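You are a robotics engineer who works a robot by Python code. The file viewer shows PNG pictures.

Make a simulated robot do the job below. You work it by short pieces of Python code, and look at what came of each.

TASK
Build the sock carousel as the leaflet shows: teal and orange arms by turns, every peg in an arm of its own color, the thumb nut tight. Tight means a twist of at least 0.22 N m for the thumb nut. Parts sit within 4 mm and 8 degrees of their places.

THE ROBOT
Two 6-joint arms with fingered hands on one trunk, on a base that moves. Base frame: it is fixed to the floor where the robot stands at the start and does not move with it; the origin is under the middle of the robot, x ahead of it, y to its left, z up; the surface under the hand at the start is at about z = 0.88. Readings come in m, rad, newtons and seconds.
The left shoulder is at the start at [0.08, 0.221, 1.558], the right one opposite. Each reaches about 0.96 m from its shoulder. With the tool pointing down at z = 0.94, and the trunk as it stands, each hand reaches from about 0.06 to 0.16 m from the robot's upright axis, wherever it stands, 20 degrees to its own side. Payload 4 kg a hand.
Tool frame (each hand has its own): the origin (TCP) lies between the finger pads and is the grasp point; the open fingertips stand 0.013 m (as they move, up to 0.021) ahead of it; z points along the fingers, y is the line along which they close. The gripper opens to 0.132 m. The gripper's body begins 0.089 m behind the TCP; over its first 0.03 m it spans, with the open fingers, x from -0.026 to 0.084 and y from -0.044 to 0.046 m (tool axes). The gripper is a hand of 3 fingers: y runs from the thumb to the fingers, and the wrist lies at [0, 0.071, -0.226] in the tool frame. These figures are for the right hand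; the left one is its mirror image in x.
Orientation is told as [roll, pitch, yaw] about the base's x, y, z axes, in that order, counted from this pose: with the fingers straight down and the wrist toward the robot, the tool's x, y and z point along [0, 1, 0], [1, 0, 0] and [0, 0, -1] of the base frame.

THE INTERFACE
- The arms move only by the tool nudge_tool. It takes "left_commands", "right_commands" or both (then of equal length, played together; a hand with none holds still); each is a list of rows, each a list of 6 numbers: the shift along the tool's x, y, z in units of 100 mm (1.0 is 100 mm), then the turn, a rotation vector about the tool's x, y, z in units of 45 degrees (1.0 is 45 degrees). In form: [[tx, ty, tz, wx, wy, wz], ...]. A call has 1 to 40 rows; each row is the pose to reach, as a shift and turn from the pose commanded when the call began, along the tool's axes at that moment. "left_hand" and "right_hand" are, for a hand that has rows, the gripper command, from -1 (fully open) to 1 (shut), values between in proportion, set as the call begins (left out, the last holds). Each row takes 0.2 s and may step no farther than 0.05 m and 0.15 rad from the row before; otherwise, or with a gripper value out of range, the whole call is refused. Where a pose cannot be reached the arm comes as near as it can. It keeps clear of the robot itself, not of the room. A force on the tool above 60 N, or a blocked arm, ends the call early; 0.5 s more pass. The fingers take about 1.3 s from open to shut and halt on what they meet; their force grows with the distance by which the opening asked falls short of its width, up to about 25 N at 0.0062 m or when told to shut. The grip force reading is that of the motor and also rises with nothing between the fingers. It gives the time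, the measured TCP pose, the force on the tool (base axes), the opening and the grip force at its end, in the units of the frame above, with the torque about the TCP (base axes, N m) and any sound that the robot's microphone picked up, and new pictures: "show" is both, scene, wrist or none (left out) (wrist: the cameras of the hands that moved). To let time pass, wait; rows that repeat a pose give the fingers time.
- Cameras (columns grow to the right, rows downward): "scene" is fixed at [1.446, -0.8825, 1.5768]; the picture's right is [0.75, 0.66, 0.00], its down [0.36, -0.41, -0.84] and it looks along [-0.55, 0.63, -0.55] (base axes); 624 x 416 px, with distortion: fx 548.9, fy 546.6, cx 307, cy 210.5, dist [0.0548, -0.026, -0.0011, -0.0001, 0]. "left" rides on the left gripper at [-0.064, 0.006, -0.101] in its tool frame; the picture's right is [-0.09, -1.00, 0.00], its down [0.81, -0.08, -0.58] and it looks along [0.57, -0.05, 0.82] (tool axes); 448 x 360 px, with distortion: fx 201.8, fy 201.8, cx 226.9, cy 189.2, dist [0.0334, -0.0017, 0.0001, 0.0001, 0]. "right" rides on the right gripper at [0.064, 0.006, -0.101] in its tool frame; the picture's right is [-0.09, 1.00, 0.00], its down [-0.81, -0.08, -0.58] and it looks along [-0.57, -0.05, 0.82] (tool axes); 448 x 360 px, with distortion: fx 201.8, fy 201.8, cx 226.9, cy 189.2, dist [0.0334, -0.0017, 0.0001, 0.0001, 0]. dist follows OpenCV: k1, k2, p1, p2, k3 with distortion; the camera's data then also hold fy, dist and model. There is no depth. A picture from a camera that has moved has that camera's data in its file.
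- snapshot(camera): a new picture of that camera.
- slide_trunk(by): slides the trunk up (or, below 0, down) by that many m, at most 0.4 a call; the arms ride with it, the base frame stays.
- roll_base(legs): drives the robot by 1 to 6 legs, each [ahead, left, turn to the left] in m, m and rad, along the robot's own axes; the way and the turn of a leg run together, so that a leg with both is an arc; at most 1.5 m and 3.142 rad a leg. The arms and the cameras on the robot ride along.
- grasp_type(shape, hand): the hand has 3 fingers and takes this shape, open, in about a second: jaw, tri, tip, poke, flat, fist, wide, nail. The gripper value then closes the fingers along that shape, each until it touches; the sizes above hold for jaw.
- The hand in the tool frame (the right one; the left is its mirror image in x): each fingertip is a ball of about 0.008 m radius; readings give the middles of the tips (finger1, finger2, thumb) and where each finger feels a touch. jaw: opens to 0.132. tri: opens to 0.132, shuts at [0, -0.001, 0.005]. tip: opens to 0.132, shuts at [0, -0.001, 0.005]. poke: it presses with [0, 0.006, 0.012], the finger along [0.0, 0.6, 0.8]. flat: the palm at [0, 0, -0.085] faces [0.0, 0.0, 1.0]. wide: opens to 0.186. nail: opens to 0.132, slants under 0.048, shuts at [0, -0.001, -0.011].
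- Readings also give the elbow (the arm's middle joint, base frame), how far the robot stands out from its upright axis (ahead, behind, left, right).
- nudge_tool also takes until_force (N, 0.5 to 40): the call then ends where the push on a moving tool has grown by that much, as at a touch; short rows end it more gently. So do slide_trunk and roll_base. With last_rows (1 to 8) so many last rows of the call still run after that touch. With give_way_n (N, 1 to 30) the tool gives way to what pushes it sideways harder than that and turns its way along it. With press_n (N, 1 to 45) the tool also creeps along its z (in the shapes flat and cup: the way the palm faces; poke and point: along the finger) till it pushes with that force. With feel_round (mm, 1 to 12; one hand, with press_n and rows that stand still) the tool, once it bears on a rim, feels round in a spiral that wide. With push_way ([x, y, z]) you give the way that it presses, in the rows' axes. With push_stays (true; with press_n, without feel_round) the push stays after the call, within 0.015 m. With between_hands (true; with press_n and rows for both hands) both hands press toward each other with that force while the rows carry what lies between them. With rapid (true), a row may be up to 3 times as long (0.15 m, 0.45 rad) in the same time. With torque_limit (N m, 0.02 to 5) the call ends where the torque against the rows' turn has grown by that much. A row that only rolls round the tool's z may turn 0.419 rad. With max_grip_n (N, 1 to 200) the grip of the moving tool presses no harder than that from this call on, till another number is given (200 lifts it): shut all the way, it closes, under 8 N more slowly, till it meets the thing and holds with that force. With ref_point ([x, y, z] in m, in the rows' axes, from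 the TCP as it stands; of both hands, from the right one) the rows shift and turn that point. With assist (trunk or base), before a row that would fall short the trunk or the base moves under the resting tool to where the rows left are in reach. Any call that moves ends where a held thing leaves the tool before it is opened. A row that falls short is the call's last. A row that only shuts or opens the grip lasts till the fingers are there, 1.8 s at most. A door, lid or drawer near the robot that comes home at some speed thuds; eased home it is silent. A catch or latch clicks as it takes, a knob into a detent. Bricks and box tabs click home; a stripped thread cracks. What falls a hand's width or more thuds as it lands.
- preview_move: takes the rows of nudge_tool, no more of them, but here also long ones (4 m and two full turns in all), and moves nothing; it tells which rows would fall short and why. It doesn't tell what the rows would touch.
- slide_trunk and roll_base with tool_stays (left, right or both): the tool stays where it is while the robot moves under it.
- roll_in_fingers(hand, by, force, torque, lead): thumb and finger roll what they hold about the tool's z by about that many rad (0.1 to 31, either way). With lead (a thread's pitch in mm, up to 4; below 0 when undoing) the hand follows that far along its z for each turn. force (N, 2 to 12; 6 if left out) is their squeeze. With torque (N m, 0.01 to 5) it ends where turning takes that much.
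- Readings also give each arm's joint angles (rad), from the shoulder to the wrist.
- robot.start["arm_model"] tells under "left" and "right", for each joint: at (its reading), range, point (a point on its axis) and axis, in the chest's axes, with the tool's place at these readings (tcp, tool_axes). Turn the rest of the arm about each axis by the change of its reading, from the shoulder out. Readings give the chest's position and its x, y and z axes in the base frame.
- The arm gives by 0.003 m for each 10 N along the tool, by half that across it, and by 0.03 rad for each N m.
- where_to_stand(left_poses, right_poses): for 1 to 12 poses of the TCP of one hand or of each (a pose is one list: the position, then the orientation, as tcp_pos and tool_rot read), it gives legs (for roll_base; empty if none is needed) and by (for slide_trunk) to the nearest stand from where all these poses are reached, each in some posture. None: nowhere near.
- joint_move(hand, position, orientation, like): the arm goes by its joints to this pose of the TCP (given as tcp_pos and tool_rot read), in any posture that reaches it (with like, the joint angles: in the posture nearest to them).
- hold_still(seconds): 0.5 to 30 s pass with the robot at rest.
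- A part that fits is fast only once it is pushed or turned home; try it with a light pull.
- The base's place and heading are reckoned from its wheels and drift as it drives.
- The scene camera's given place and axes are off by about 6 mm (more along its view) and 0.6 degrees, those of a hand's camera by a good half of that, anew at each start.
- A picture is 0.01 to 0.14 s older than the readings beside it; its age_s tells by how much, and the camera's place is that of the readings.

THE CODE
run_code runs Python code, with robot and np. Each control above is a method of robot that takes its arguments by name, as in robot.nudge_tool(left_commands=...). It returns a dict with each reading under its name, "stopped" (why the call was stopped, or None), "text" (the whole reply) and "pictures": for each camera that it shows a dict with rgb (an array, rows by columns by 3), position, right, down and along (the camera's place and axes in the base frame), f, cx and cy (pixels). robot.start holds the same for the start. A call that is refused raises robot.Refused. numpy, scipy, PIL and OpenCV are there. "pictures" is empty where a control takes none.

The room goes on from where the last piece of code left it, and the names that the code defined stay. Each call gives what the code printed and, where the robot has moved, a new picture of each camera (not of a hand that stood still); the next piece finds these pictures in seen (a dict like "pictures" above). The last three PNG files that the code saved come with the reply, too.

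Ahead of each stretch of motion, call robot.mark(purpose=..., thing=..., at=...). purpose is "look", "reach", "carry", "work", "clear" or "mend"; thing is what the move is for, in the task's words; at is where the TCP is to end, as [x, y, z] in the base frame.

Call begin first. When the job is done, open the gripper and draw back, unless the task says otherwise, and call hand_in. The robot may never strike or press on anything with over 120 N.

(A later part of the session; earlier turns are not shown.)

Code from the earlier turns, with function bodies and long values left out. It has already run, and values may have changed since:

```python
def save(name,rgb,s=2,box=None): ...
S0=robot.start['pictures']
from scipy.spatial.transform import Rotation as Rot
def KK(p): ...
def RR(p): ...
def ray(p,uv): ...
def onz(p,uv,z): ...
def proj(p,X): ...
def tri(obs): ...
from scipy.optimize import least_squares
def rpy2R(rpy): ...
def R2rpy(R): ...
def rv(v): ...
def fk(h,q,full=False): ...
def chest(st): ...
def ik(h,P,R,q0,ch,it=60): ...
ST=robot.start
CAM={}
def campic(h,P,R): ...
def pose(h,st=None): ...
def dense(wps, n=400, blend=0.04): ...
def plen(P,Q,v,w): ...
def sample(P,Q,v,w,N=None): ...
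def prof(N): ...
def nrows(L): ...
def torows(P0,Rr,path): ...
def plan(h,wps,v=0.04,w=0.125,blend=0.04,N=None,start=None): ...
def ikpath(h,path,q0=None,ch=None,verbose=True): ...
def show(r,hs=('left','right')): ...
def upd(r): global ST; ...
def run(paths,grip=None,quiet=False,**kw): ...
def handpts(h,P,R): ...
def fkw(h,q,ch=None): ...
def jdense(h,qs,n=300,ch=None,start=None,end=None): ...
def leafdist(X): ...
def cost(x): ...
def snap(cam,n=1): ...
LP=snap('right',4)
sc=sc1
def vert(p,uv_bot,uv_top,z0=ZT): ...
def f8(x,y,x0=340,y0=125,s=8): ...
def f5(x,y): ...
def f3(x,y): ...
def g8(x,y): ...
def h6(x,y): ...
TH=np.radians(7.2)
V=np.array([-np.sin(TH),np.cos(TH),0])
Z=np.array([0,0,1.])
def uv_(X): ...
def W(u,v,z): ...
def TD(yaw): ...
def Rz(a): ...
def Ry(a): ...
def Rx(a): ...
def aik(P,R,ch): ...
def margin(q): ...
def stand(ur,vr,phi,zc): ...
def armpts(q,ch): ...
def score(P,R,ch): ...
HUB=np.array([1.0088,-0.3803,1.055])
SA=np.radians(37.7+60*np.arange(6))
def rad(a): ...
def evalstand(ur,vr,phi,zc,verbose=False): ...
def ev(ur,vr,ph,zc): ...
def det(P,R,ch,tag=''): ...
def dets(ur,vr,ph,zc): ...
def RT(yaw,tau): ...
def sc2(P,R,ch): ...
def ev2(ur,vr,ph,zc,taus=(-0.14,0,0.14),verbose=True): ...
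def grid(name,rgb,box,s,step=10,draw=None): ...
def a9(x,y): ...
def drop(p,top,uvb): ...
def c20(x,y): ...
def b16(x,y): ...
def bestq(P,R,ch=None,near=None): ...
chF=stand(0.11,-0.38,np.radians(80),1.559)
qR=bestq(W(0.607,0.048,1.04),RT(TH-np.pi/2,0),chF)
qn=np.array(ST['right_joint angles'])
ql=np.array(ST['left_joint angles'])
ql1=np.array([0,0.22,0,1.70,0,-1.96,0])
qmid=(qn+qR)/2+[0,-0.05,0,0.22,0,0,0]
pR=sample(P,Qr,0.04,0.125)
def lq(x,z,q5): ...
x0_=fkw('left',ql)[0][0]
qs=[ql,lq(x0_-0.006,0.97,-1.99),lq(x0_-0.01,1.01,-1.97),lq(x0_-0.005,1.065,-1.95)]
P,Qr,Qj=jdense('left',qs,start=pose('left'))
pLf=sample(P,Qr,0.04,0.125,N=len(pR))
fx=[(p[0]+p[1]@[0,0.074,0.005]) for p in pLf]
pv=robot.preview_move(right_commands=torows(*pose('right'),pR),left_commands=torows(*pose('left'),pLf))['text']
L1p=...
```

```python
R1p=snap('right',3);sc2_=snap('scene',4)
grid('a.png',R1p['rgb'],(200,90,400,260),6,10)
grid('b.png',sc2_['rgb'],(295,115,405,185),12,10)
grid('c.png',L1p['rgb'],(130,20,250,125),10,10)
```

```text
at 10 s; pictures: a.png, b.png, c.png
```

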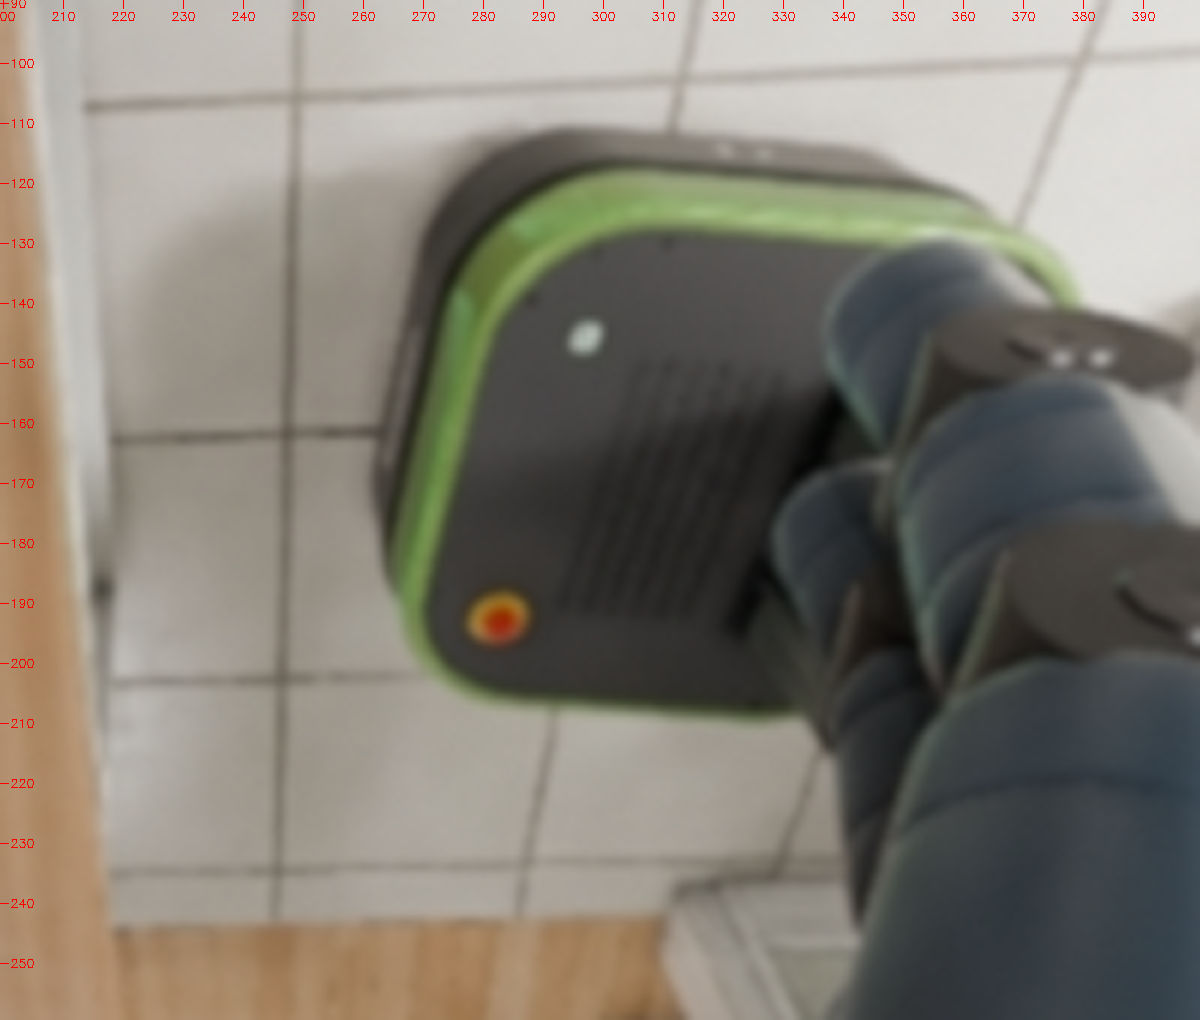

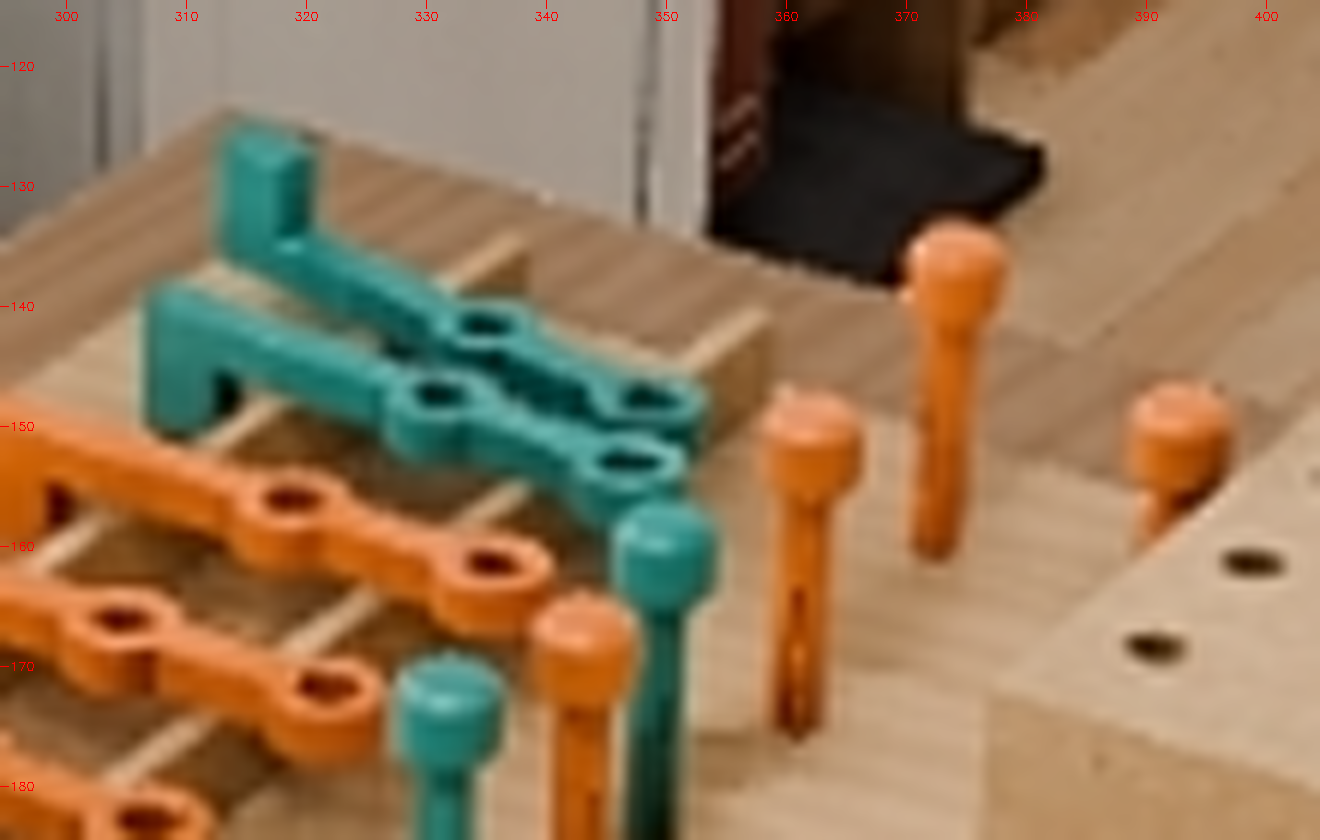

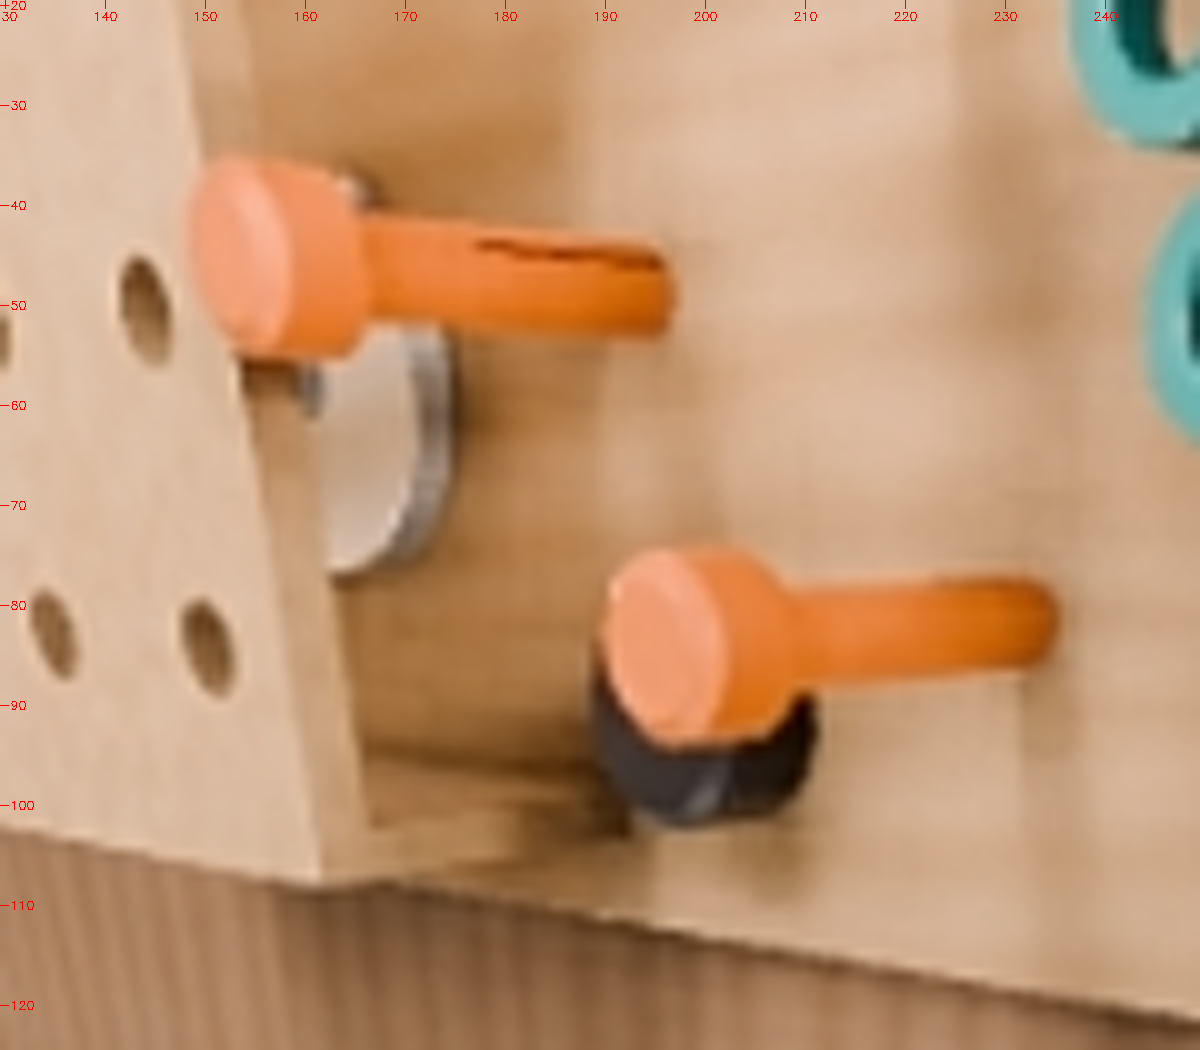

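```python
def k12(x,y):return f8(x,y,295,115,12)
def k4(x,y):return f8(x,y,60,0,4)
def k10(x,y):return f8(x,y,130,20,10)
def k6(x,y):return f8(x,y,200,90,6)
def tu(obs):X,e=tri(obs);return uv_(X),e
print('flip in',tu([(sc2_,k12(487,326)),(L1p,k4(938,245))]),'out',tu([(sc2_,k12(648,399)),(L1p,k4(776,204))]))
print('arm4 in',tu([(sc2_,k12(438,395)),(L1p,k4(923,70))]),'out',tu([(sc2_,k12(627,461)),(L1p,k4(745,76))]))
print('tenon top',[uv_(onz(L1p,k4(*p),0.947)) for p in[(1185,282),(1313,305),(1268,378),(1150,350)]])
print('o4',tu([(sc2_,k12(1180,408)),(L1p,k10(240,253))]),'o3',tu([(sc2_,k12(958,245)),(L1p,k10(666,646))]))
print('o4 foot',uv_(onz(L1p,k10(655,290),0.884)),'o3 foot',uv_(onz(L1p,k10(1035,620),0.884)))
print('rack holes',tu([(sc2_,k12(1252,563)),(L1p,k10(145,310))]),tu([(sc,f8(594,189)),(L1p,k10(208,648))]),tu([(sc,f8(872,265)),(L1p,k4(247,328))]))
print('rack corner',tu([(sc,f8(585,135)),(L1p,k10(322,885))]),'wall foot',uv_(onz(L1p,k10(630,835),0.884)),uv_(onz(L1p,k10(625,780),0.884)))
t_=onz(L1p,k10(257,420),0.948);print('plate top',uv_(t_),'plate bottom',uv_(drop(L1p,t_,k10(312,420))))
print('cap top',[uv_(onz(L1p,k10(*p),0.889)) for p in[(305,385),(420,400),(335,574),(395,510),(345,175)]],'cap bottom edge',uv_(onz(L1p,k10(456,400),0.884)))
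print('nut',[uv_(onz(L1p,k10(*p),0.9)) for p in[(590,680),(680,828),(725,760)]],[uv_(onz(L1p,k10(*p),0.884)) for p in[(818,730),(770,815)]])
print('tray left edge',uv_(onz(L1p,k10(1150,1010),0.884)),'table',uv_(onz(L1p,k4(260,500),0.88)))
for z in(0.02,0.05):print('skirt',z,[onz(R1p,k6(*p),z)[:2] for p in[(700,133),(570,127),(490,150),(440,200),(420,255),(374,470)]])
for z in(0.25,0.3):print('top',z,[onz(R1p,k6(*p),z)[:2] for p in[(900,238),(650,222),(560,245),(500,300),(425,600),(450,680),(520,700),(780,712)]])
print('cab',[uv_(onz(R1p,k6(*p),0.0)) for p in[(85,105),(110,440)]],[uv_(onz(R1p,k6(*p),0.88)) for p in[(30,105),(108,900)]],'wall',uv_(onz(R1p,k6(670,895),0)),uv_(onz(R1p,k6(300,925),0)))
```

```text
flip in (array([0.6428, 0.0804, 0.9276]), [array([ 0.6, -0.2]), array([ 1.6, -1.3])]) out (array([0.6901, 0.0703, 0.9273]), [array([ 0.6, -0.3]), array([ 1.3, -1.2])])
arm4 in (array([0.652 , 0.0472, 0.9272]), [array([ 1. , -0.3]), array([ 2.7, -2.6])]) out (array([0.7014, 0.0432, 0.9272]), [array([ 0.7, -0.3]), array([ 1.6, -1.7])])
tenon top [array([0.5854, 0.0893, 0.947 ]), array([0.5645, 0.0931, 0.947 ]), array([0.5672, 0.1047, 0.947 ]), array([0.5881, 0.1007, 0.947 ])]
o4 (array([0.8176, 0.0622, 0.9642]), [array([ 0.1, -0.1]), array([ 0.3, -0.2])]) o3 (array([0.7441, 0.1026, 0.965 ]), [array([ 0., -0.]), array([ 0., -0.])])
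o4 foot [0.829  0.0611 0.884 ] o3 foot [0.7531 0.1032 0.884 ]
rack holes (array([0.8472, 0.0591, 0.9487]), [array([ 4. , -3.8]), array([ 6.9, -6.6])]) (array([0.8532, 0.1074, 0.9565]), [array([ 0.2, -0.2]), array([ 0.3, -0.3])]) (array([0.9435, 0.1075, 0.956 ]), [array([ 0. , -0.1]), array([ 0.1, -0.1])])
rack corner (array([0.8348, 0.1389, 0.9565]), [array([-0.,  0.]), array([-0.1,  0.1])]) wall foot [0.8456 0.1398 0.884 ] [0.8457 0.1309 0.884 ]
plate top [0.8449 0.0792 0.948 ] plate bottom [0.8448 0.0789 0.9388]
cap top [array([0.9169, 0.0717, 0.889 ]), array([0.8843, 0.0744, 0.889 ]), array([0.9163, 0.1008, 0.889 ]), array([0.8954, 0.0905, 0.889 ]), array([0.8968, 0.0434, 0.889 ])] cap bottom edge [0.8809 0.0743 0.884 ]
nut [array([0.834 , 0.1137, 0.9   ]), array([0.8148, 0.1345, 0.9   ]), array([0.8032, 0.1236, 0.9   ])] [array([0.7977, 0.12  , 0.884 ]), array([0.8097, 0.1336, 0.884 ])]
tray left edge [0.7297 0.1546 0.884 ] table [1.1447 0.2232 0.88  ]
skirt 0.02 [array([ 0.0147, -0.2393]), array([ 0.1297, -0.2355]), array([ 0.1948, -0.2107]), array([ 0.2294, -0.1638]), array([ 0.2368, -0.1121]), array([0.2369, 0.118 ])]
skirt 0.05 [array([ 0.0279, -0.2458]), array([ 0.1398, -0.2421]), array([ 0.2032, -0.218 ]), array([ 0.2369, -0.1723]), array([ 0.2441, -0.122 ]), array([0.2442, 0.1019])]
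top 0.25 [array([-0.0538, -0.2281]), array([ 0.1308, -0.2257]), array([ 0.1913, -0.2038]), array([ 0.2249, -0.1586]), array([0.2228, 0.1218]), array([0.1802, 0.2104]), array([0.1089, 0.2285]), array([-0.139,  0.221])]
top 0.3 [array([-0.0221, -0.2424]), array([ 0.1521, -0.24  ]), array([ 0.2092, -0.2194]), array([ 0.2409, -0.1768]), array([0.2389, 0.0879]), array([0.1987, 0.1715]), array([0.1314, 0.1886]), array([-0.1026,  0.1815])]
cab [array([ 0.5263, -0.2817,  0.    ]), array([0.5259, 0.0516, 0.    ])] [array([ 0.4745, -0.4828,  0.88  ]), array([ 0.4745, -0.2437,  0.88  ])] wall [-0.1982  0.7819  0.    ] [0.3074 0.8279 0.    ]
at 10 s; pictures: none, as the robot has not moved
```

```python
MIR=np.diag([1,-1,1.]);MX=np.diag([-1,1,1.])
def aikh(h,P,R,ch):
    if h=='right':return aik(P,R,ch)
    cp,cR=ch;return aik(MIR@(cR.T@(P-cp)),MIR@cR.T@R@MX,(np.zeros(3),np.eye(3)))
print(aikh('left',*fkw('left',ST['left_joint angles']),chest(ST))[0],ST['left_joint angles'])
def sup(p):return 0.13*(abs(np.cos(p))+abs(np.sin(p)))+0.112
def other(ur,vr,ph,verbose=False):
    o={};ys=np.radians(np.arange(0,360,30));zs=(1.36,1.42,1.48,1.54)
    chs=[stand(ur,vr,np.radians(ph),z) for z in zs]
    def bz(f):return np.array([f(c) for c in chs]).round(2)
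    o['drag']=bz(lambda c:sc2(W(0.89,0.07,0.9),rpy2R([0,-0.47,TH]),c))
    o['nut']=bz(lambda c:max(sc2(W(0.812,0.12,0.9),TD(y),c) for y in ys))
    o['t5']=bz(lambda c:max(sc2(W(0.96,-0.21,0.96),TD(y),c) for y in ys))
    o['t1']=bz(lambda c:max(sc2(W(0.75,-0.11,0.96),TD(y),c) for y in ys))
    for i in(0,3,5):o['hole%d'%i]=bz(lambda c:max(min(sc2(HUB+0.143*rad(SA[i])+Z*dz,TD(y),c) for dz in(0.02,0.1)) for y in ys))
    def lf(c):
        s,D=aikh('left',W(0.667,0.075,0.93),TD(TH-0.21-np.pi/2),c);return min(max(map(margin,s)),(0.722-D)*8) if s else (0.7-D)*8
    o['left']=bz(lf)
    if verbose:print(o)
    return min(v.max() for v in o.values())
for ph in(35,45,55,65):
    p=np.radians(ph);ur=0.425-sup(p);rr_=[]
    for vs in(-0.36,-0.31,-0.26,-0.21):
        vr=vs-(0.08*np.sin(p)-0.221*np.cos(p));ot=other(ur,vr,ph)
        for zc in(1.5,1.54,1.58):
            b_=ev2(ur,vr,ph,zc,verbose=False);rr_.append((round(float(b_[0]),2),float(ot),b_[1:],ph,round(float(ur),3),round(float(vr),3),vs,zc))
    for r_ in sorted(rr_,reverse=True)[:5]:print(r_)
```

```text
[array([-0.002 ,  0.1293,  0.    ,  1.8268,  0.0019, -1.9551,  0.0029]), array([-0.002 ,  0.1293,  0.    ,  1.8268, -3.1397,  1.9551, -3.1387])] [-0.002, 0.129, 0.0, 1.827, 0.002, -1.955, 0.003]
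(0.07, 0.03, ((5, 1, 3), (4, 2, 0)), 35, 0.132, -0.225, -0.36, 1.58)
(0.03, -0.26, ((5, 3, 1), (0, 4, 2)), 35, 0.132, -0.175, -0.31, 1.54)
(0.01, -0.41, ((1, 5, 3), (0, 4, 2)), 35, 0.132, -0.125, -0.26, 1.5)
(-0.02, 0.03, ((5, 3, 1), (0, 4, 2)), 35, 0.132, -0.225, -0.36, 1.54)
(-0.06, -0.26, ((1, 5, 3), (0, 4, 2)), 35, 0.132, -0.175, -0.31, 1.5)
(0.06, 0.14, ((5, 1, 3), (0, 4, 2)), 45, 0.129, -0.26, -0.36, 1.58)
(0.06, 0.05, ((5, 3, 1), (0, 4, 2)), 45, 0.129, -0.21, -0.31, 1.58)
(0.03, -0.28, ((1, 5, 3), (0, 4, 2)), 45, 0.129, -0.16, -0.26, 1.54)
(0.01, 0.05, ((5, 3, 1), (0, 4, 2)), 45, 0.129, -0.21, -0.31, 1.54)
(-0.01, -0.28, ((1, 5, 3), (0, 4, 2)), 45, 0.129, -0.16, -0.26, 1.5)
(0.08, 0.16, ((5, 3, 1), (0, 4, 2)), 55, 0.132, -0.249, -0.31, 1.58)
(0.06, 0.03, ((1, 5, 3), (0, 4, 2)), 55, 0.132, -0.199, -0.26, 1.54)
(0.05, -0.31, ((1, 5, 3), (0, 4, 2)), 55, 0.132, -0.149, -0.21, 1.5)
(0.04, 0.19, ((5, 1, 3), (0, 4, 2)), 55, 0.132, -0.299, -0.36, 1.58)
(0.01, 0.03, ((5, 3, 1), (4, 2, 0)), 55, 0.132, -0.199, -0.26, 1.58)
(0.11, 0.07, ((1, 5, 3), (0, 4, 2)), 65, 0.14, -0.239, -0.26, 1.58)
(0.07, 0.01, ((5, 3, 1), (0, 4, 2)), 65, 0.14, -0.289, -0.31, 1.58)
(0.06, -0.2, ((1, 5, 3), (0, 4, 2)), 65, 0.14, -0.189, -0.21, 1.5)
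(0.05, 0.07, ((1, 5, 3), (0, 4, 2)), 65, 0.14, -0.239, -0.26, 1.54)
(0.05, -0.2, ((1, 5, 3), (0, 4, 2)), 65, 0.14, -0.189, -0.21, 1.54)
at 10 s; pictures: none, as the robot has not moved
```

```python
UR,VR,PH=0.137,-0.26,60
for zc in(1.47,1.56):print(zc,ev2(UR,VR,PH,zc))
other(UR,VR,PH,True)
bx,by,bh=ST['robot x, y, heading'];print(bx,by,bh)
def leg_to(x,y,hd):
    bx,by,bh=ST['robot x, y, heading'];th=hd-bh;d=Rz(-bh)[:2,:2]@np.array([x-bx,y-by])
    Vm=np.eye(2) if abs(th)<1e-6 else np.array([[np.sin(th),-(1-np.cos(th))],[1-np.cos(th),np.sin(th)]])/th
    return [*np.linalg.solve(Vm,d),th]
tg=W(UR,VR,0);leg=leg_to(tg[0],tg[1],TH+np.radians(PH));print(leg)
for f in np.linspace(0.05,1,11):
    th=leg[2]*f;Vm=np.array([[np.sin(th),-(1-np.cos(th))],[1-np.cos(th),np.sin(th)]])/th;d=Vm@np.array(leg[:2])*f
    mv=lambda X:(X-[bx,by,0])@Rz(th).T+[bx+d[0],by+d[1],0]
    hr=mv(handpts('right',*pose('right')));hl=mv(handpts('left',*pose('left')))
    print(round(f,2),'base u max',round(uv_([*d,0])[0]+sup(th-TH),3),'R',uv_(mv(pose('right')[0])),round(leafdist(hr),3),round(leafdist(mv(armpts(ST['right_joint angles'],chest(ST)))),3),'L',uv_(mv(pose('left')[0])),'vmax',(hl@V).max().round(3),'zmin',hl[:,2].min().round(3))
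```

```text
[[-0.07 -0.14 -0.21  0.19  0.23  0.28]
 [-0.18 -0.24 -0.29  0.18  0.21  0.25]
 [-0.25 -0.3  -0.35  0.17  0.18  0.21]
 [-0.28 -0.32 -0.36  0.17  0.17  0.18]
 [-0.28 -0.31 -0.34  0.19  0.17  0.17]
 [-0.24 -0.26 -0.28  0.23  0.21  0.19]]
[[ 0.01  0.16  0.28 -0.4  -0.23 -0.13]
 [-0.08 -0.07 -0.04 -0.44 -0.44 -0.43]
 [ 0.   -0.04 -0.09 -0.05 -0.11 -0.15]
 [-0.41 -0.4  -0.38 -0.13 -0.09 -0.06]
 [-0.26 -0.21 -0.31  0.03 -0.02 -0.07]
 [ 0.15  0.11 -0.31  0.04  0.28  0.19]]
1.47 (np.float64(-0.13154891367937127), (1, 5, 3), (4, 2, 0))
[[ 0.14  0.07  0.    0.41  0.43  0.42]
 [ 0.03 -0.02 -0.07  0.42  0.43  0.42]
 [-0.03 -0.07 -0.11  0.42  0.43  0.42]
 [-0.06 -0.09 -0.12  0.42  0.43  0.42]
 [-0.04 -0.07 -0.08  0.42  0.43  0.42]
 [ 0.02  0.02  0.03  0.42  0.43  0.42]]
[[ 0.51  0.47  0.29 -0.62 -0.46 -0.32]
 [ 0.16  0.16  0.15 -0.18 -0.21 -0.28]
 [ 0.2   0.26  0.33  0.1   0.05  0.02]
 [-0.16 -0.19 -0.19  0.3   0.32  0.39]
 [-0.36 -0.44 -0.53  0.32  0.34  0.34]
 [ 0.1  -0.3  -0.53 -0.36  0.05  0.28]]
1.56 (np.float64(0.034986188791864326), (1, 5, 3), (0, 4, 2))
{'drag': array([ 0.04,  0.2 ,  0.16, -0.26]), 'nut': array([0.15, 0.33, 0.33, 0.28]), 't5': array([0.12, 0.34, 0.53, 0.54]), 't1': array([-0.25, -0.  ,  0.25,  0.53]), 'hole0': array([0.28, 0.28, 0.32, 0.17]), 'hole3': array([-0.19, -0.01,  0.16,  0.29]), 'hole5': array([ 0.15,  0.15,  0.06, -0.26]), 'left': array([ 0.15, -0.18, -0.37, -0.6 ])}
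0.0003 0.0024 -0.002
[np.float64(0.006173983303520916), np.float64(-0.3133399581624062), np.float64(1.1748612573401893)]
0.05 base u max 0.249 R [ 0.4745 -0.4654  1.0385] 0.046 0.306 L [0.6032 0.1629 1.0661] vmax 0.199 zmin 1.002
0.15 base u max 0.247 R [ 0.5222 -0.4394  1.0385] 0.001 0.262 L [0.5801 0.1993 1.0661] vmax 0.231 zmin 1.002
0.24 base u max 0.263 R [ 0.5666 -0.4083  1.0385] 0.01 0.22 L [0.5531 0.2329 1.0661] vmax 0.272 zmin 1.002
0.34 base u max 0.281 R [ 0.6074 -0.3724  1.0385] 0.006 0.185 L [0.5225 0.2633 1.0661] vmax 0.309 zmin 1.002
0.43 base u max 0.3 R [ 0.6438 -0.3322  1.0385] 0.007 0.163 L [0.4886 0.2901 1.0661] vmax 0.342 zmin 1.002
0.52 base u max 0.321 R [ 0.6756 -0.2882  1.0385] 0.042 0.159 L [0.4521 0.3129 1.0661] vmax 0.371 zmin 1.002
0.62 base u max 0.341 R [ 0.7023 -0.2409  1.0385] 0.092 0.175 L [0.4132 0.3316 1.0661] vmax 0.395 zmin 1.002
0.72 base u max 0.363 R [ 0.7235 -0.191   1.0385] 0.14 0.196 L [0.3724 0.3458 1.0661] vmax 0.414 zmin 1.002
0.81 base u max 0.384 R [ 0.739  -0.139   1.0385] 0.193 0.218 L [0.3304 0.3553 1.0661] vmax 0.427 zmin 1.002
0.9 base u max 0.405 R [ 0.7487 -0.0856  1.0385] 0.248 0.238 L [0.2875 0.3601 1.0661] vmax 0.434 zmin 1.002
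1.0 base u max 0.426 R [ 0.7523 -0.0314  1.0385] 0.303 0.253 L [0.2444 0.3601 1.0661] vmax 0.436 zmin 1.002
at 10 s; pictures: none, as the robot has not moved
```

```python
def sweep(via,verbose=True):
    x,y,hd=ST['robot x, y, heading'];x0,y0,h0=x,y,hd;legs=[];mn=9
    for (tx,ty,th_) in via:
        th=th_-hd;d=Rz(-hd)[:2,:2]@np.array([tx-x,ty-y])
        VM=lambda t:np.eye(2) if abs(t)<1e-6 else np.array([[np.sin(t),-(1-np.cos(t))],[1-np.cos(t),np.sin(t)]])/t
        l=np.linalg.solve(VM(th),d);legs.append([float(l[0]),float(l[1]),float(th)])
        for f in np.linspace(0.1,1,8):
            dd=Rz(hd)[:2,:2]@VM(th*f)@l*f;cx,cy,chd=x+dd[0],y+dd[1],hd+th*f
            mv=lambda X:(X-[x0,y0,0])@Rz(chd-h0).T+[cx,cy,0]
            hr=mv(handpts('right',*pose('right')));hl=mv(handpts('left',*pose('left')));mn=min(mn,leafdist(hr))
            if verbose:print('base',round(uv_([cx,cy,0])[0]+sup(chd-TH),3),'R',uv_(mv(pose('right')[0])),round(leafdist(hr),3),'L',uv_(mv(pose('left')[0])),(hl@V).max().round(3))
        x,y,hd=tx,ty,th_
    return legs,mn
v1=W(-0.03,-0.04,0)
legs,mn=sweep([(v1[0],v1[1],np.radians(38)),(tg[0],tg[1],TH+np.radians(PH))]);print(legs,mn)
```

```text
base 0.246 R [ 0.475  -0.4492  1.0385] 0.045 L [0.5988 0.18   1.0661] 0.215
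base 0.236 R [ 0.5064 -0.4112  1.0385] 0.011 L [0.576  0.2263 1.0661] 0.256
base 0.242 R [ 0.5345 -0.3707  1.0385] 0.047 L [0.5493 0.2705 1.0661] 0.306
base 0.247 R [ 0.5589 -0.3279  1.0385] 0.039 L [0.519  0.3122 1.0661] 0.354
base 0.251 R [ 0.5797 -0.2831  1.0385] 0.063 L [0.4852 0.3512 1.0661] 0.398
base 0.255 R [ 0.5965 -0.2368  1.0385] 0.091 L [0.4482 0.3872 1.0661] 0.439
base 0.258 R [ 0.6094 -0.1892  1.0385] 0.129 L [0.4083 0.4198 1.0661] 0.476
base 0.26 R [ 0.6181 -0.1406  1.0385] 0.177 L [0.3657 0.449  1.0661] 0.51
base 0.274 R [ 0.6337 -0.133   1.0385] 0.185 L [0.3517 0.443  1.0661] 0.506
base 0.292 R [ 0.6533 -0.122   1.0385] 0.199 L [0.3341 0.4343 1.0661] 0.5
base 0.312 R [ 0.6721 -0.1097  1.0385] 0.218 L [0.3171 0.4244 1.0661] 0.492
base 0.333 R [ 0.69   -0.0963  1.0385] 0.23 L [0.3008 0.4135 1.0661] 0.484
base 0.355 R [ 0.707  -0.0817  1.0385] 0.244 L [0.2853 0.4015 1.0661] 0.474
base 0.378 R [ 0.723  -0.066   1.0385] 0.261 L [0.2706 0.3886 1.0661] 0.462
base 0.402 R [ 0.738  -0.0493  1.0385] 0.281 L [0.2568 0.3747 1.0661] 0.449
base 0.427 R [ 0.7518 -0.0317  1.0385] 0.302 L [0.2439 0.3599 1.0661] 0.436
[[-0.03929623921584263, -0.035888053232138215, 0.6652251157578453], [-0.03981566023515083, -0.27636313970188126, 0.509636141582344]] 0.011470120527367888
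at 10 s; pictures: none, as the robot has not moved
```

```python
chF=stand(UR,VR,np.radians(PH),1.559)
qR=bestq(W(0.615,0.05,1.045),RT(TH-np.pi/2,0),chF);PRg=fkw('right',qR);print(qR,PRg[0],R2rpy(PRg[1]))
pR=plan('right',[PRg]);ikpath('right',pR);print(min(leafdist(handpts('right',*p)) for p in pR))
sv=dict(ST);ST['right_tcp_pos']=list(PRg[0]);ST['right_tool_rot']=list(R2rpy(PRg[1]))
legs,mn=sweep([(tg[0],tg[1],TH+np.radians(PH))]);print(legs,mn)
ST=sv
```

```text
[ 0.1977  0.0047  0.      1.9255  0.4463 -1.3903  2.4631] [ 0.5045 -0.2593  1.0441] [-0.0019 -0.0009 -2.6178]
right rows 6 max err 0.0000 max dq 0.08 end [ 0.2   0.    0.    1.93  0.45 -1.39  2.46] min [ 0.2   0.    0.    1.81  0.44 -1.39  2.46] max [ 0.5   0.09  0.    1.93  0.45 -1.36  2.46]
0.05714427002690162
base 0.242 R [ 0.5011 -0.2948  1.0441] 0.099 L [0.5915 0.1824 1.0661] 0.212
base 0.261 R [ 0.5388 -0.2563  1.0441] 0.109 L [0.5564 0.2291 1.0661] 0.267
base 0.286 R [ 0.5702 -0.2126  1.0441] 0.12 L [0.5146 0.2699 1.0661] 0.317
base 0.312 R [ 0.5948 -0.1647  1.0441] 0.163 L [0.4672 0.3039 1.0661] 0.36
base 0.34 R [ 0.6119 -0.1136  1.0441] 0.219 L [0.4152 0.3305 1.0661] 0.394
base 0.369 R [ 0.621  -0.0605  1.0441] 0.267 L [0.3598 0.3489 1.0661] 0.418
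base 0.398 R [ 0.6221 -0.0067  1.0441] 0.319 L [0.3023 0.3588 1.0661] 0.432
base 0.427 R [0.6151 0.0467 1.0441] 0.376 L [0.2439 0.3599 1.0661] 0.436
[[0.006173983303520916, -0.3133399581624062, 1.1748612573401893]] 0.0988167291309151
at 10 s; pictures: none, as the robot has not moved
```

```python
def G(gap):return float(np.clip(1-gap/0.066,-1,1))
robot.mark(purpose='reach',thing='teal arm',at=list(W(0.615,0.05,1.045)))
r=run({'right':pR},grip={'right':G(0.05)},show='wrist');R2p=r['pictures']['right'];R2st=dict(ST)
leg=leg_to(tg[0],tg[1],TH+np.radians(PH))
r=upd(robot.roll_base(legs=[[float(x) for x in leg]]));print(r['text'])
R3p=snap('right',3);sc3=snap('scene',4);L3p=snap('left',2);R3st=dict(ST)
grid('a.png',R3p['rgb'],(0,0,448,360),3,20);grid('b.png',R2p['rgb'],(0,0,448,360),3,20)
```

```text
t 12.2 stopped None
right [0.5034, -0.2581, 1.0455] [-0.005, -0.007, -2.62] F [0.2, -0.3, 0.9] M [0.03, 0.01, 0.03] gap 0.0443 gf 0.0 q [0.197, -0.003, 0.0, 1.944, 0.443, -1.403, 2.47]
clock: 15.9
left_tcp_pos: [0.1885, 0.3898, 1.0658]
left_tool_rot: [-0.005, -0.699, 1.182]
left_ft_force: [0.3, -0.1, -0.1]
left_moment: [0.0, -0.03, 0.0]
left_finger_gap: 0.132
left_gripper_force: 0.0
left_shape: jaw
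left_fingertips: [[-0.0122, 0.074, 0.0047], [0.0117, 0.0745, 0.0048], [0.0005, -0.0759, 0.0046]]
left_joint angles: [-0.002, 0.129, 0.0, 1.829, 0.002, -1.957, 0.003]
left_elbow: [0.027, -0.0018, 1.1912]
right_tcp_pos: [0.597, 0.1258, 1.0446]
right_tool_rot: [-0.005, -0.007, -1.441]
right_ft_force: [0.0, -0.2, -0.6]
right_moment: [0.01, 0.0, 0.02]
right_finger_gap: 0.0499
right_gripper_force: 0.1
right_shape: jaw
right_fingertips: [[0.0119, 0.0333, 0.0053], [-0.0122, 0.0329, 0.0044], [-0.0004, -0.0335, 0.0039]]
right_joint angles: [0.199, -0.005, 0.0, 1.946, 0.445, -1.405, 2.47]
right_elbow: [0.4212, -0.2215, 1.1835]
trunk travel left (down, up): [-0.811, 0.029]
robot x, y, heading: [0.1655, -0.2391, 1.179]
stands out: [0.661, 0.29, 0.293, 0.351]
chest position: [0.1672, -0.2375, 1.5569]
chest axes: [[0.3827, 0.9239, -0.0016], [-0.9239, 0.3827, -0.0004], [0.0002, 0.0017, 1.0]]
at 16 s; pictures: scene, right, left, a.png, b.png
```

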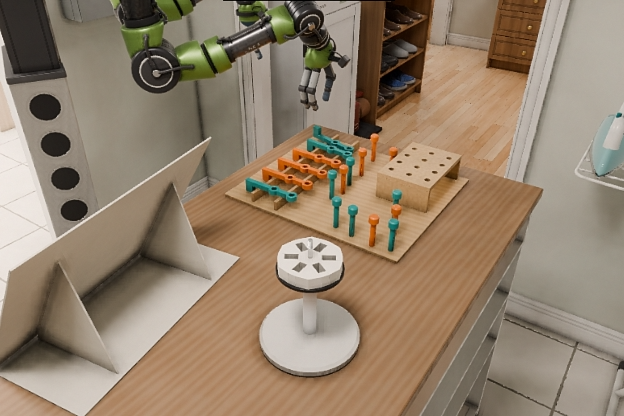

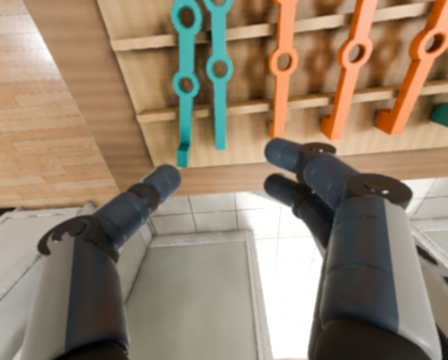

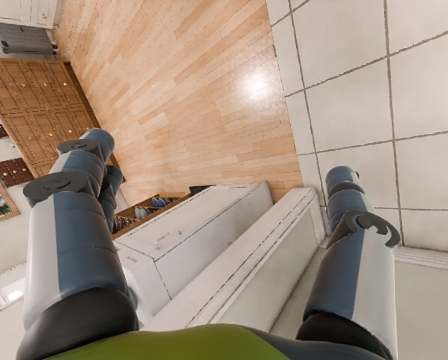

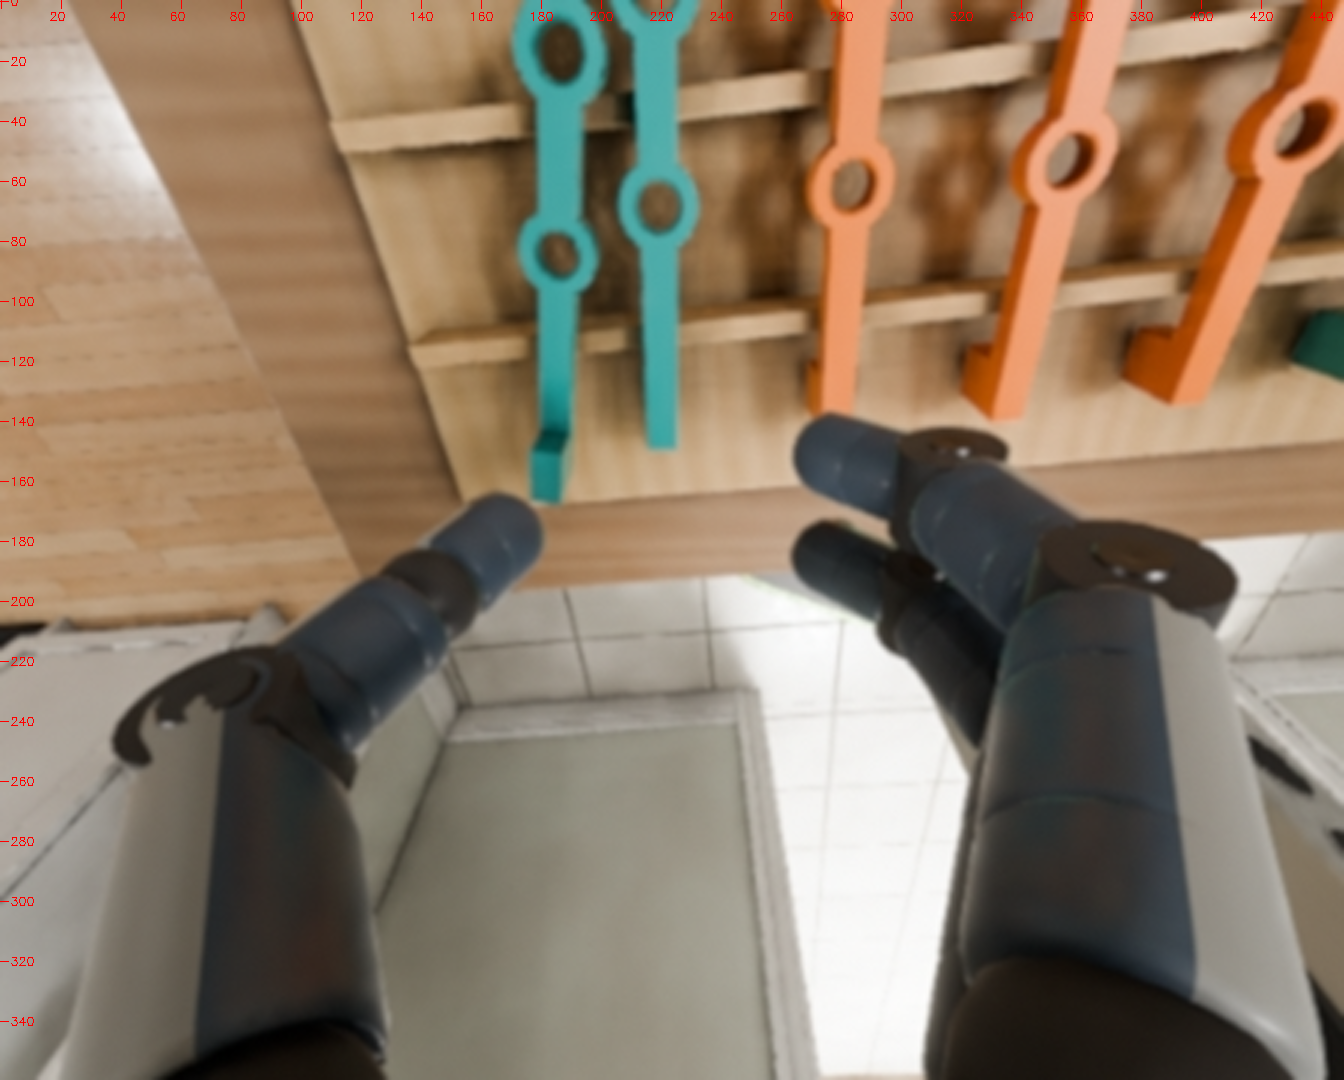

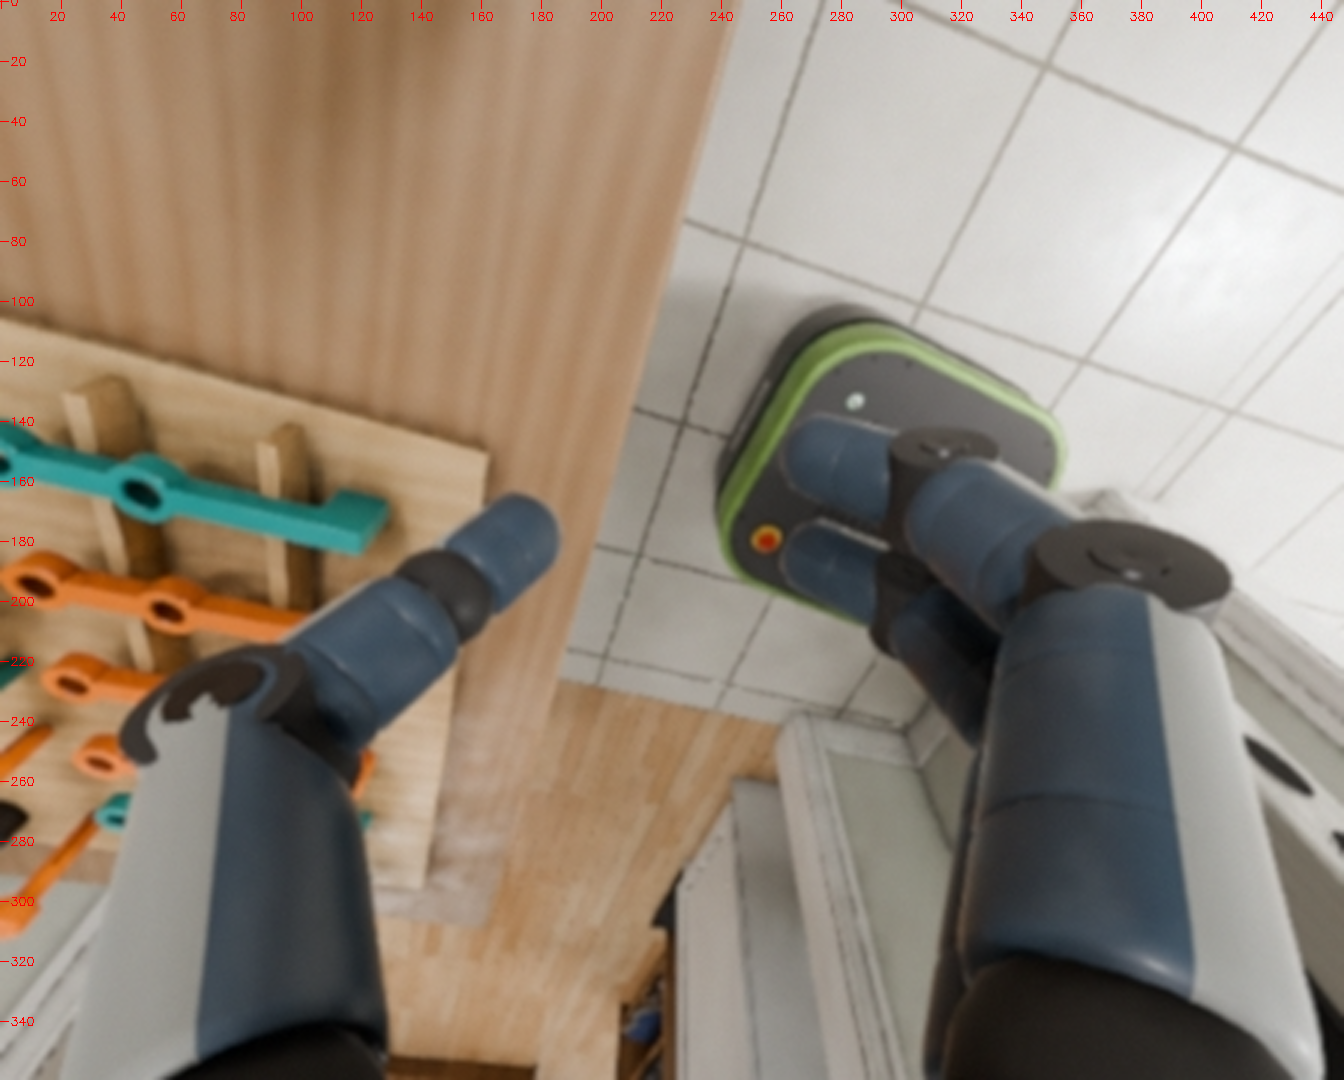

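```python
def camrel(p,h,P,rpy):
    R=rpy2R(rpy);return R.T@(p['position']-np.array(P)),Rot.from_matrix(R.T@RR(p).T).as_rotvec()
for p,P,rp in[(S0['right'],robot.start['right_tcp_pos'],robot.start['right_tool_rot']),(LP,[0.5592,-0.5844,1.1033],[1.292,-0.088,-1.283]),(R1p,[0.5046,-0.4169,1.0385],[0.001,0.0,-2.965]),(R2p,R2st['right_tcp_pos'],R2st['right_tool_rot']),(R3p,R3st['right_tcp_pos'],R3st['right_tool_rot'])]:print(camrel(p,'right',P,rp))
for p,P,rp in[(S0['left'],robot.start['left_tcp_pos'],robot.start['left_tool_rot']),(L1p,[0.591,0.2186,1.0661],[-0.003,-0.699,0.001]),(L3p,R3st['left_tcp_pos'],R3st['left_tool_rot'])]:print(camrel(p,'left',P,rp))
print(R2st['right_fingertips'],R3st['right_fingertips'])
CAM['right']=(np.array([0.064,0.006,-0.101]),CAM['right'][1]);CAM['left']=(np.array([-0.064,0.006,-0.101]),CAM['left'][1])
def toolcam(h):return campic(h,np.zeros(3),np.eye(3))
def ballsil(p,c,r,n=40):
    d=np.array(c)-p['position'];D=np.linalg.norm(d);d/=D;a=np.cross(d,[0.3,0.2,0.9]);a/=np.linalg.norm(a);b=np.cross(d,a)
    t=np.linspace(0,2*np.pi,n)[:,None];return proj(p,np.array(c)-d*r*r/D+r*np.sqrt(1-(r/D)**2)*(np.cos(t)*a+np.sin(t)*b))
tc=toolcam('right')
grid('a.png',R3p['rgb'],(135,125,315,215),8,10,[(ballsil(tc,c,0.008),(255,255,0)) for c in R3st['right_fingertips']])
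grid('b.png',R1p['rgb'],(60,115,400,215),4,10,[(ballsil(tc,c,0.008),(255,255,0)) for c in robot.start['right_fingertips']])
grid('c.png',L3p['rgb'],(50,115,390,215),4,10,[(ballsil(toolcam('left'),c,0.008),(255,255,0)) for c in robot.start['left_fingertips']])
```

```text
(array([ 0.0652,  0.0039, -0.0997]), array([-0.4638, -0.5077,  1.608 ]))
(array([ 0.0658,  0.0059, -0.1019]), array([-0.4651, -0.5079,  1.605 ]))
(array([ 0.0645,  0.0068, -0.101 ]), array([-0.4624, -0.5073,  1.6036]))
(array([ 0.0651,  0.0042, -0.1013]), array([-0.4635, -0.5073,  1.605 ]))
(array([ 0.0642,  0.0072, -0.1012]), array([-0.4635, -0.5088,  1.6068]))
(array([-0.0654,  0.0075, -0.1012]), array([-0.4628,  0.5088, -1.6068]))
(array([-0.0638,  0.0055, -0.1018]), array([-0.4652,  0.5116, -1.6073]))
(array([-0.0663,  0.0047, -0.1027]), array([-0.464 ,  0.51  , -1.6048]))
[[0.0118, 0.0286, 0.0035], [-0.0117, 0.0293, 0.0041], [0.0, -0.0274, 0.0025]] [[0.0119, 0.0333, 0.0053], [-0.0122, 0.0329, 0.0044], [-0.0004, -0.0335, 0.0039]]
at 16 s; pictures: a.png, b.png, c.png
```

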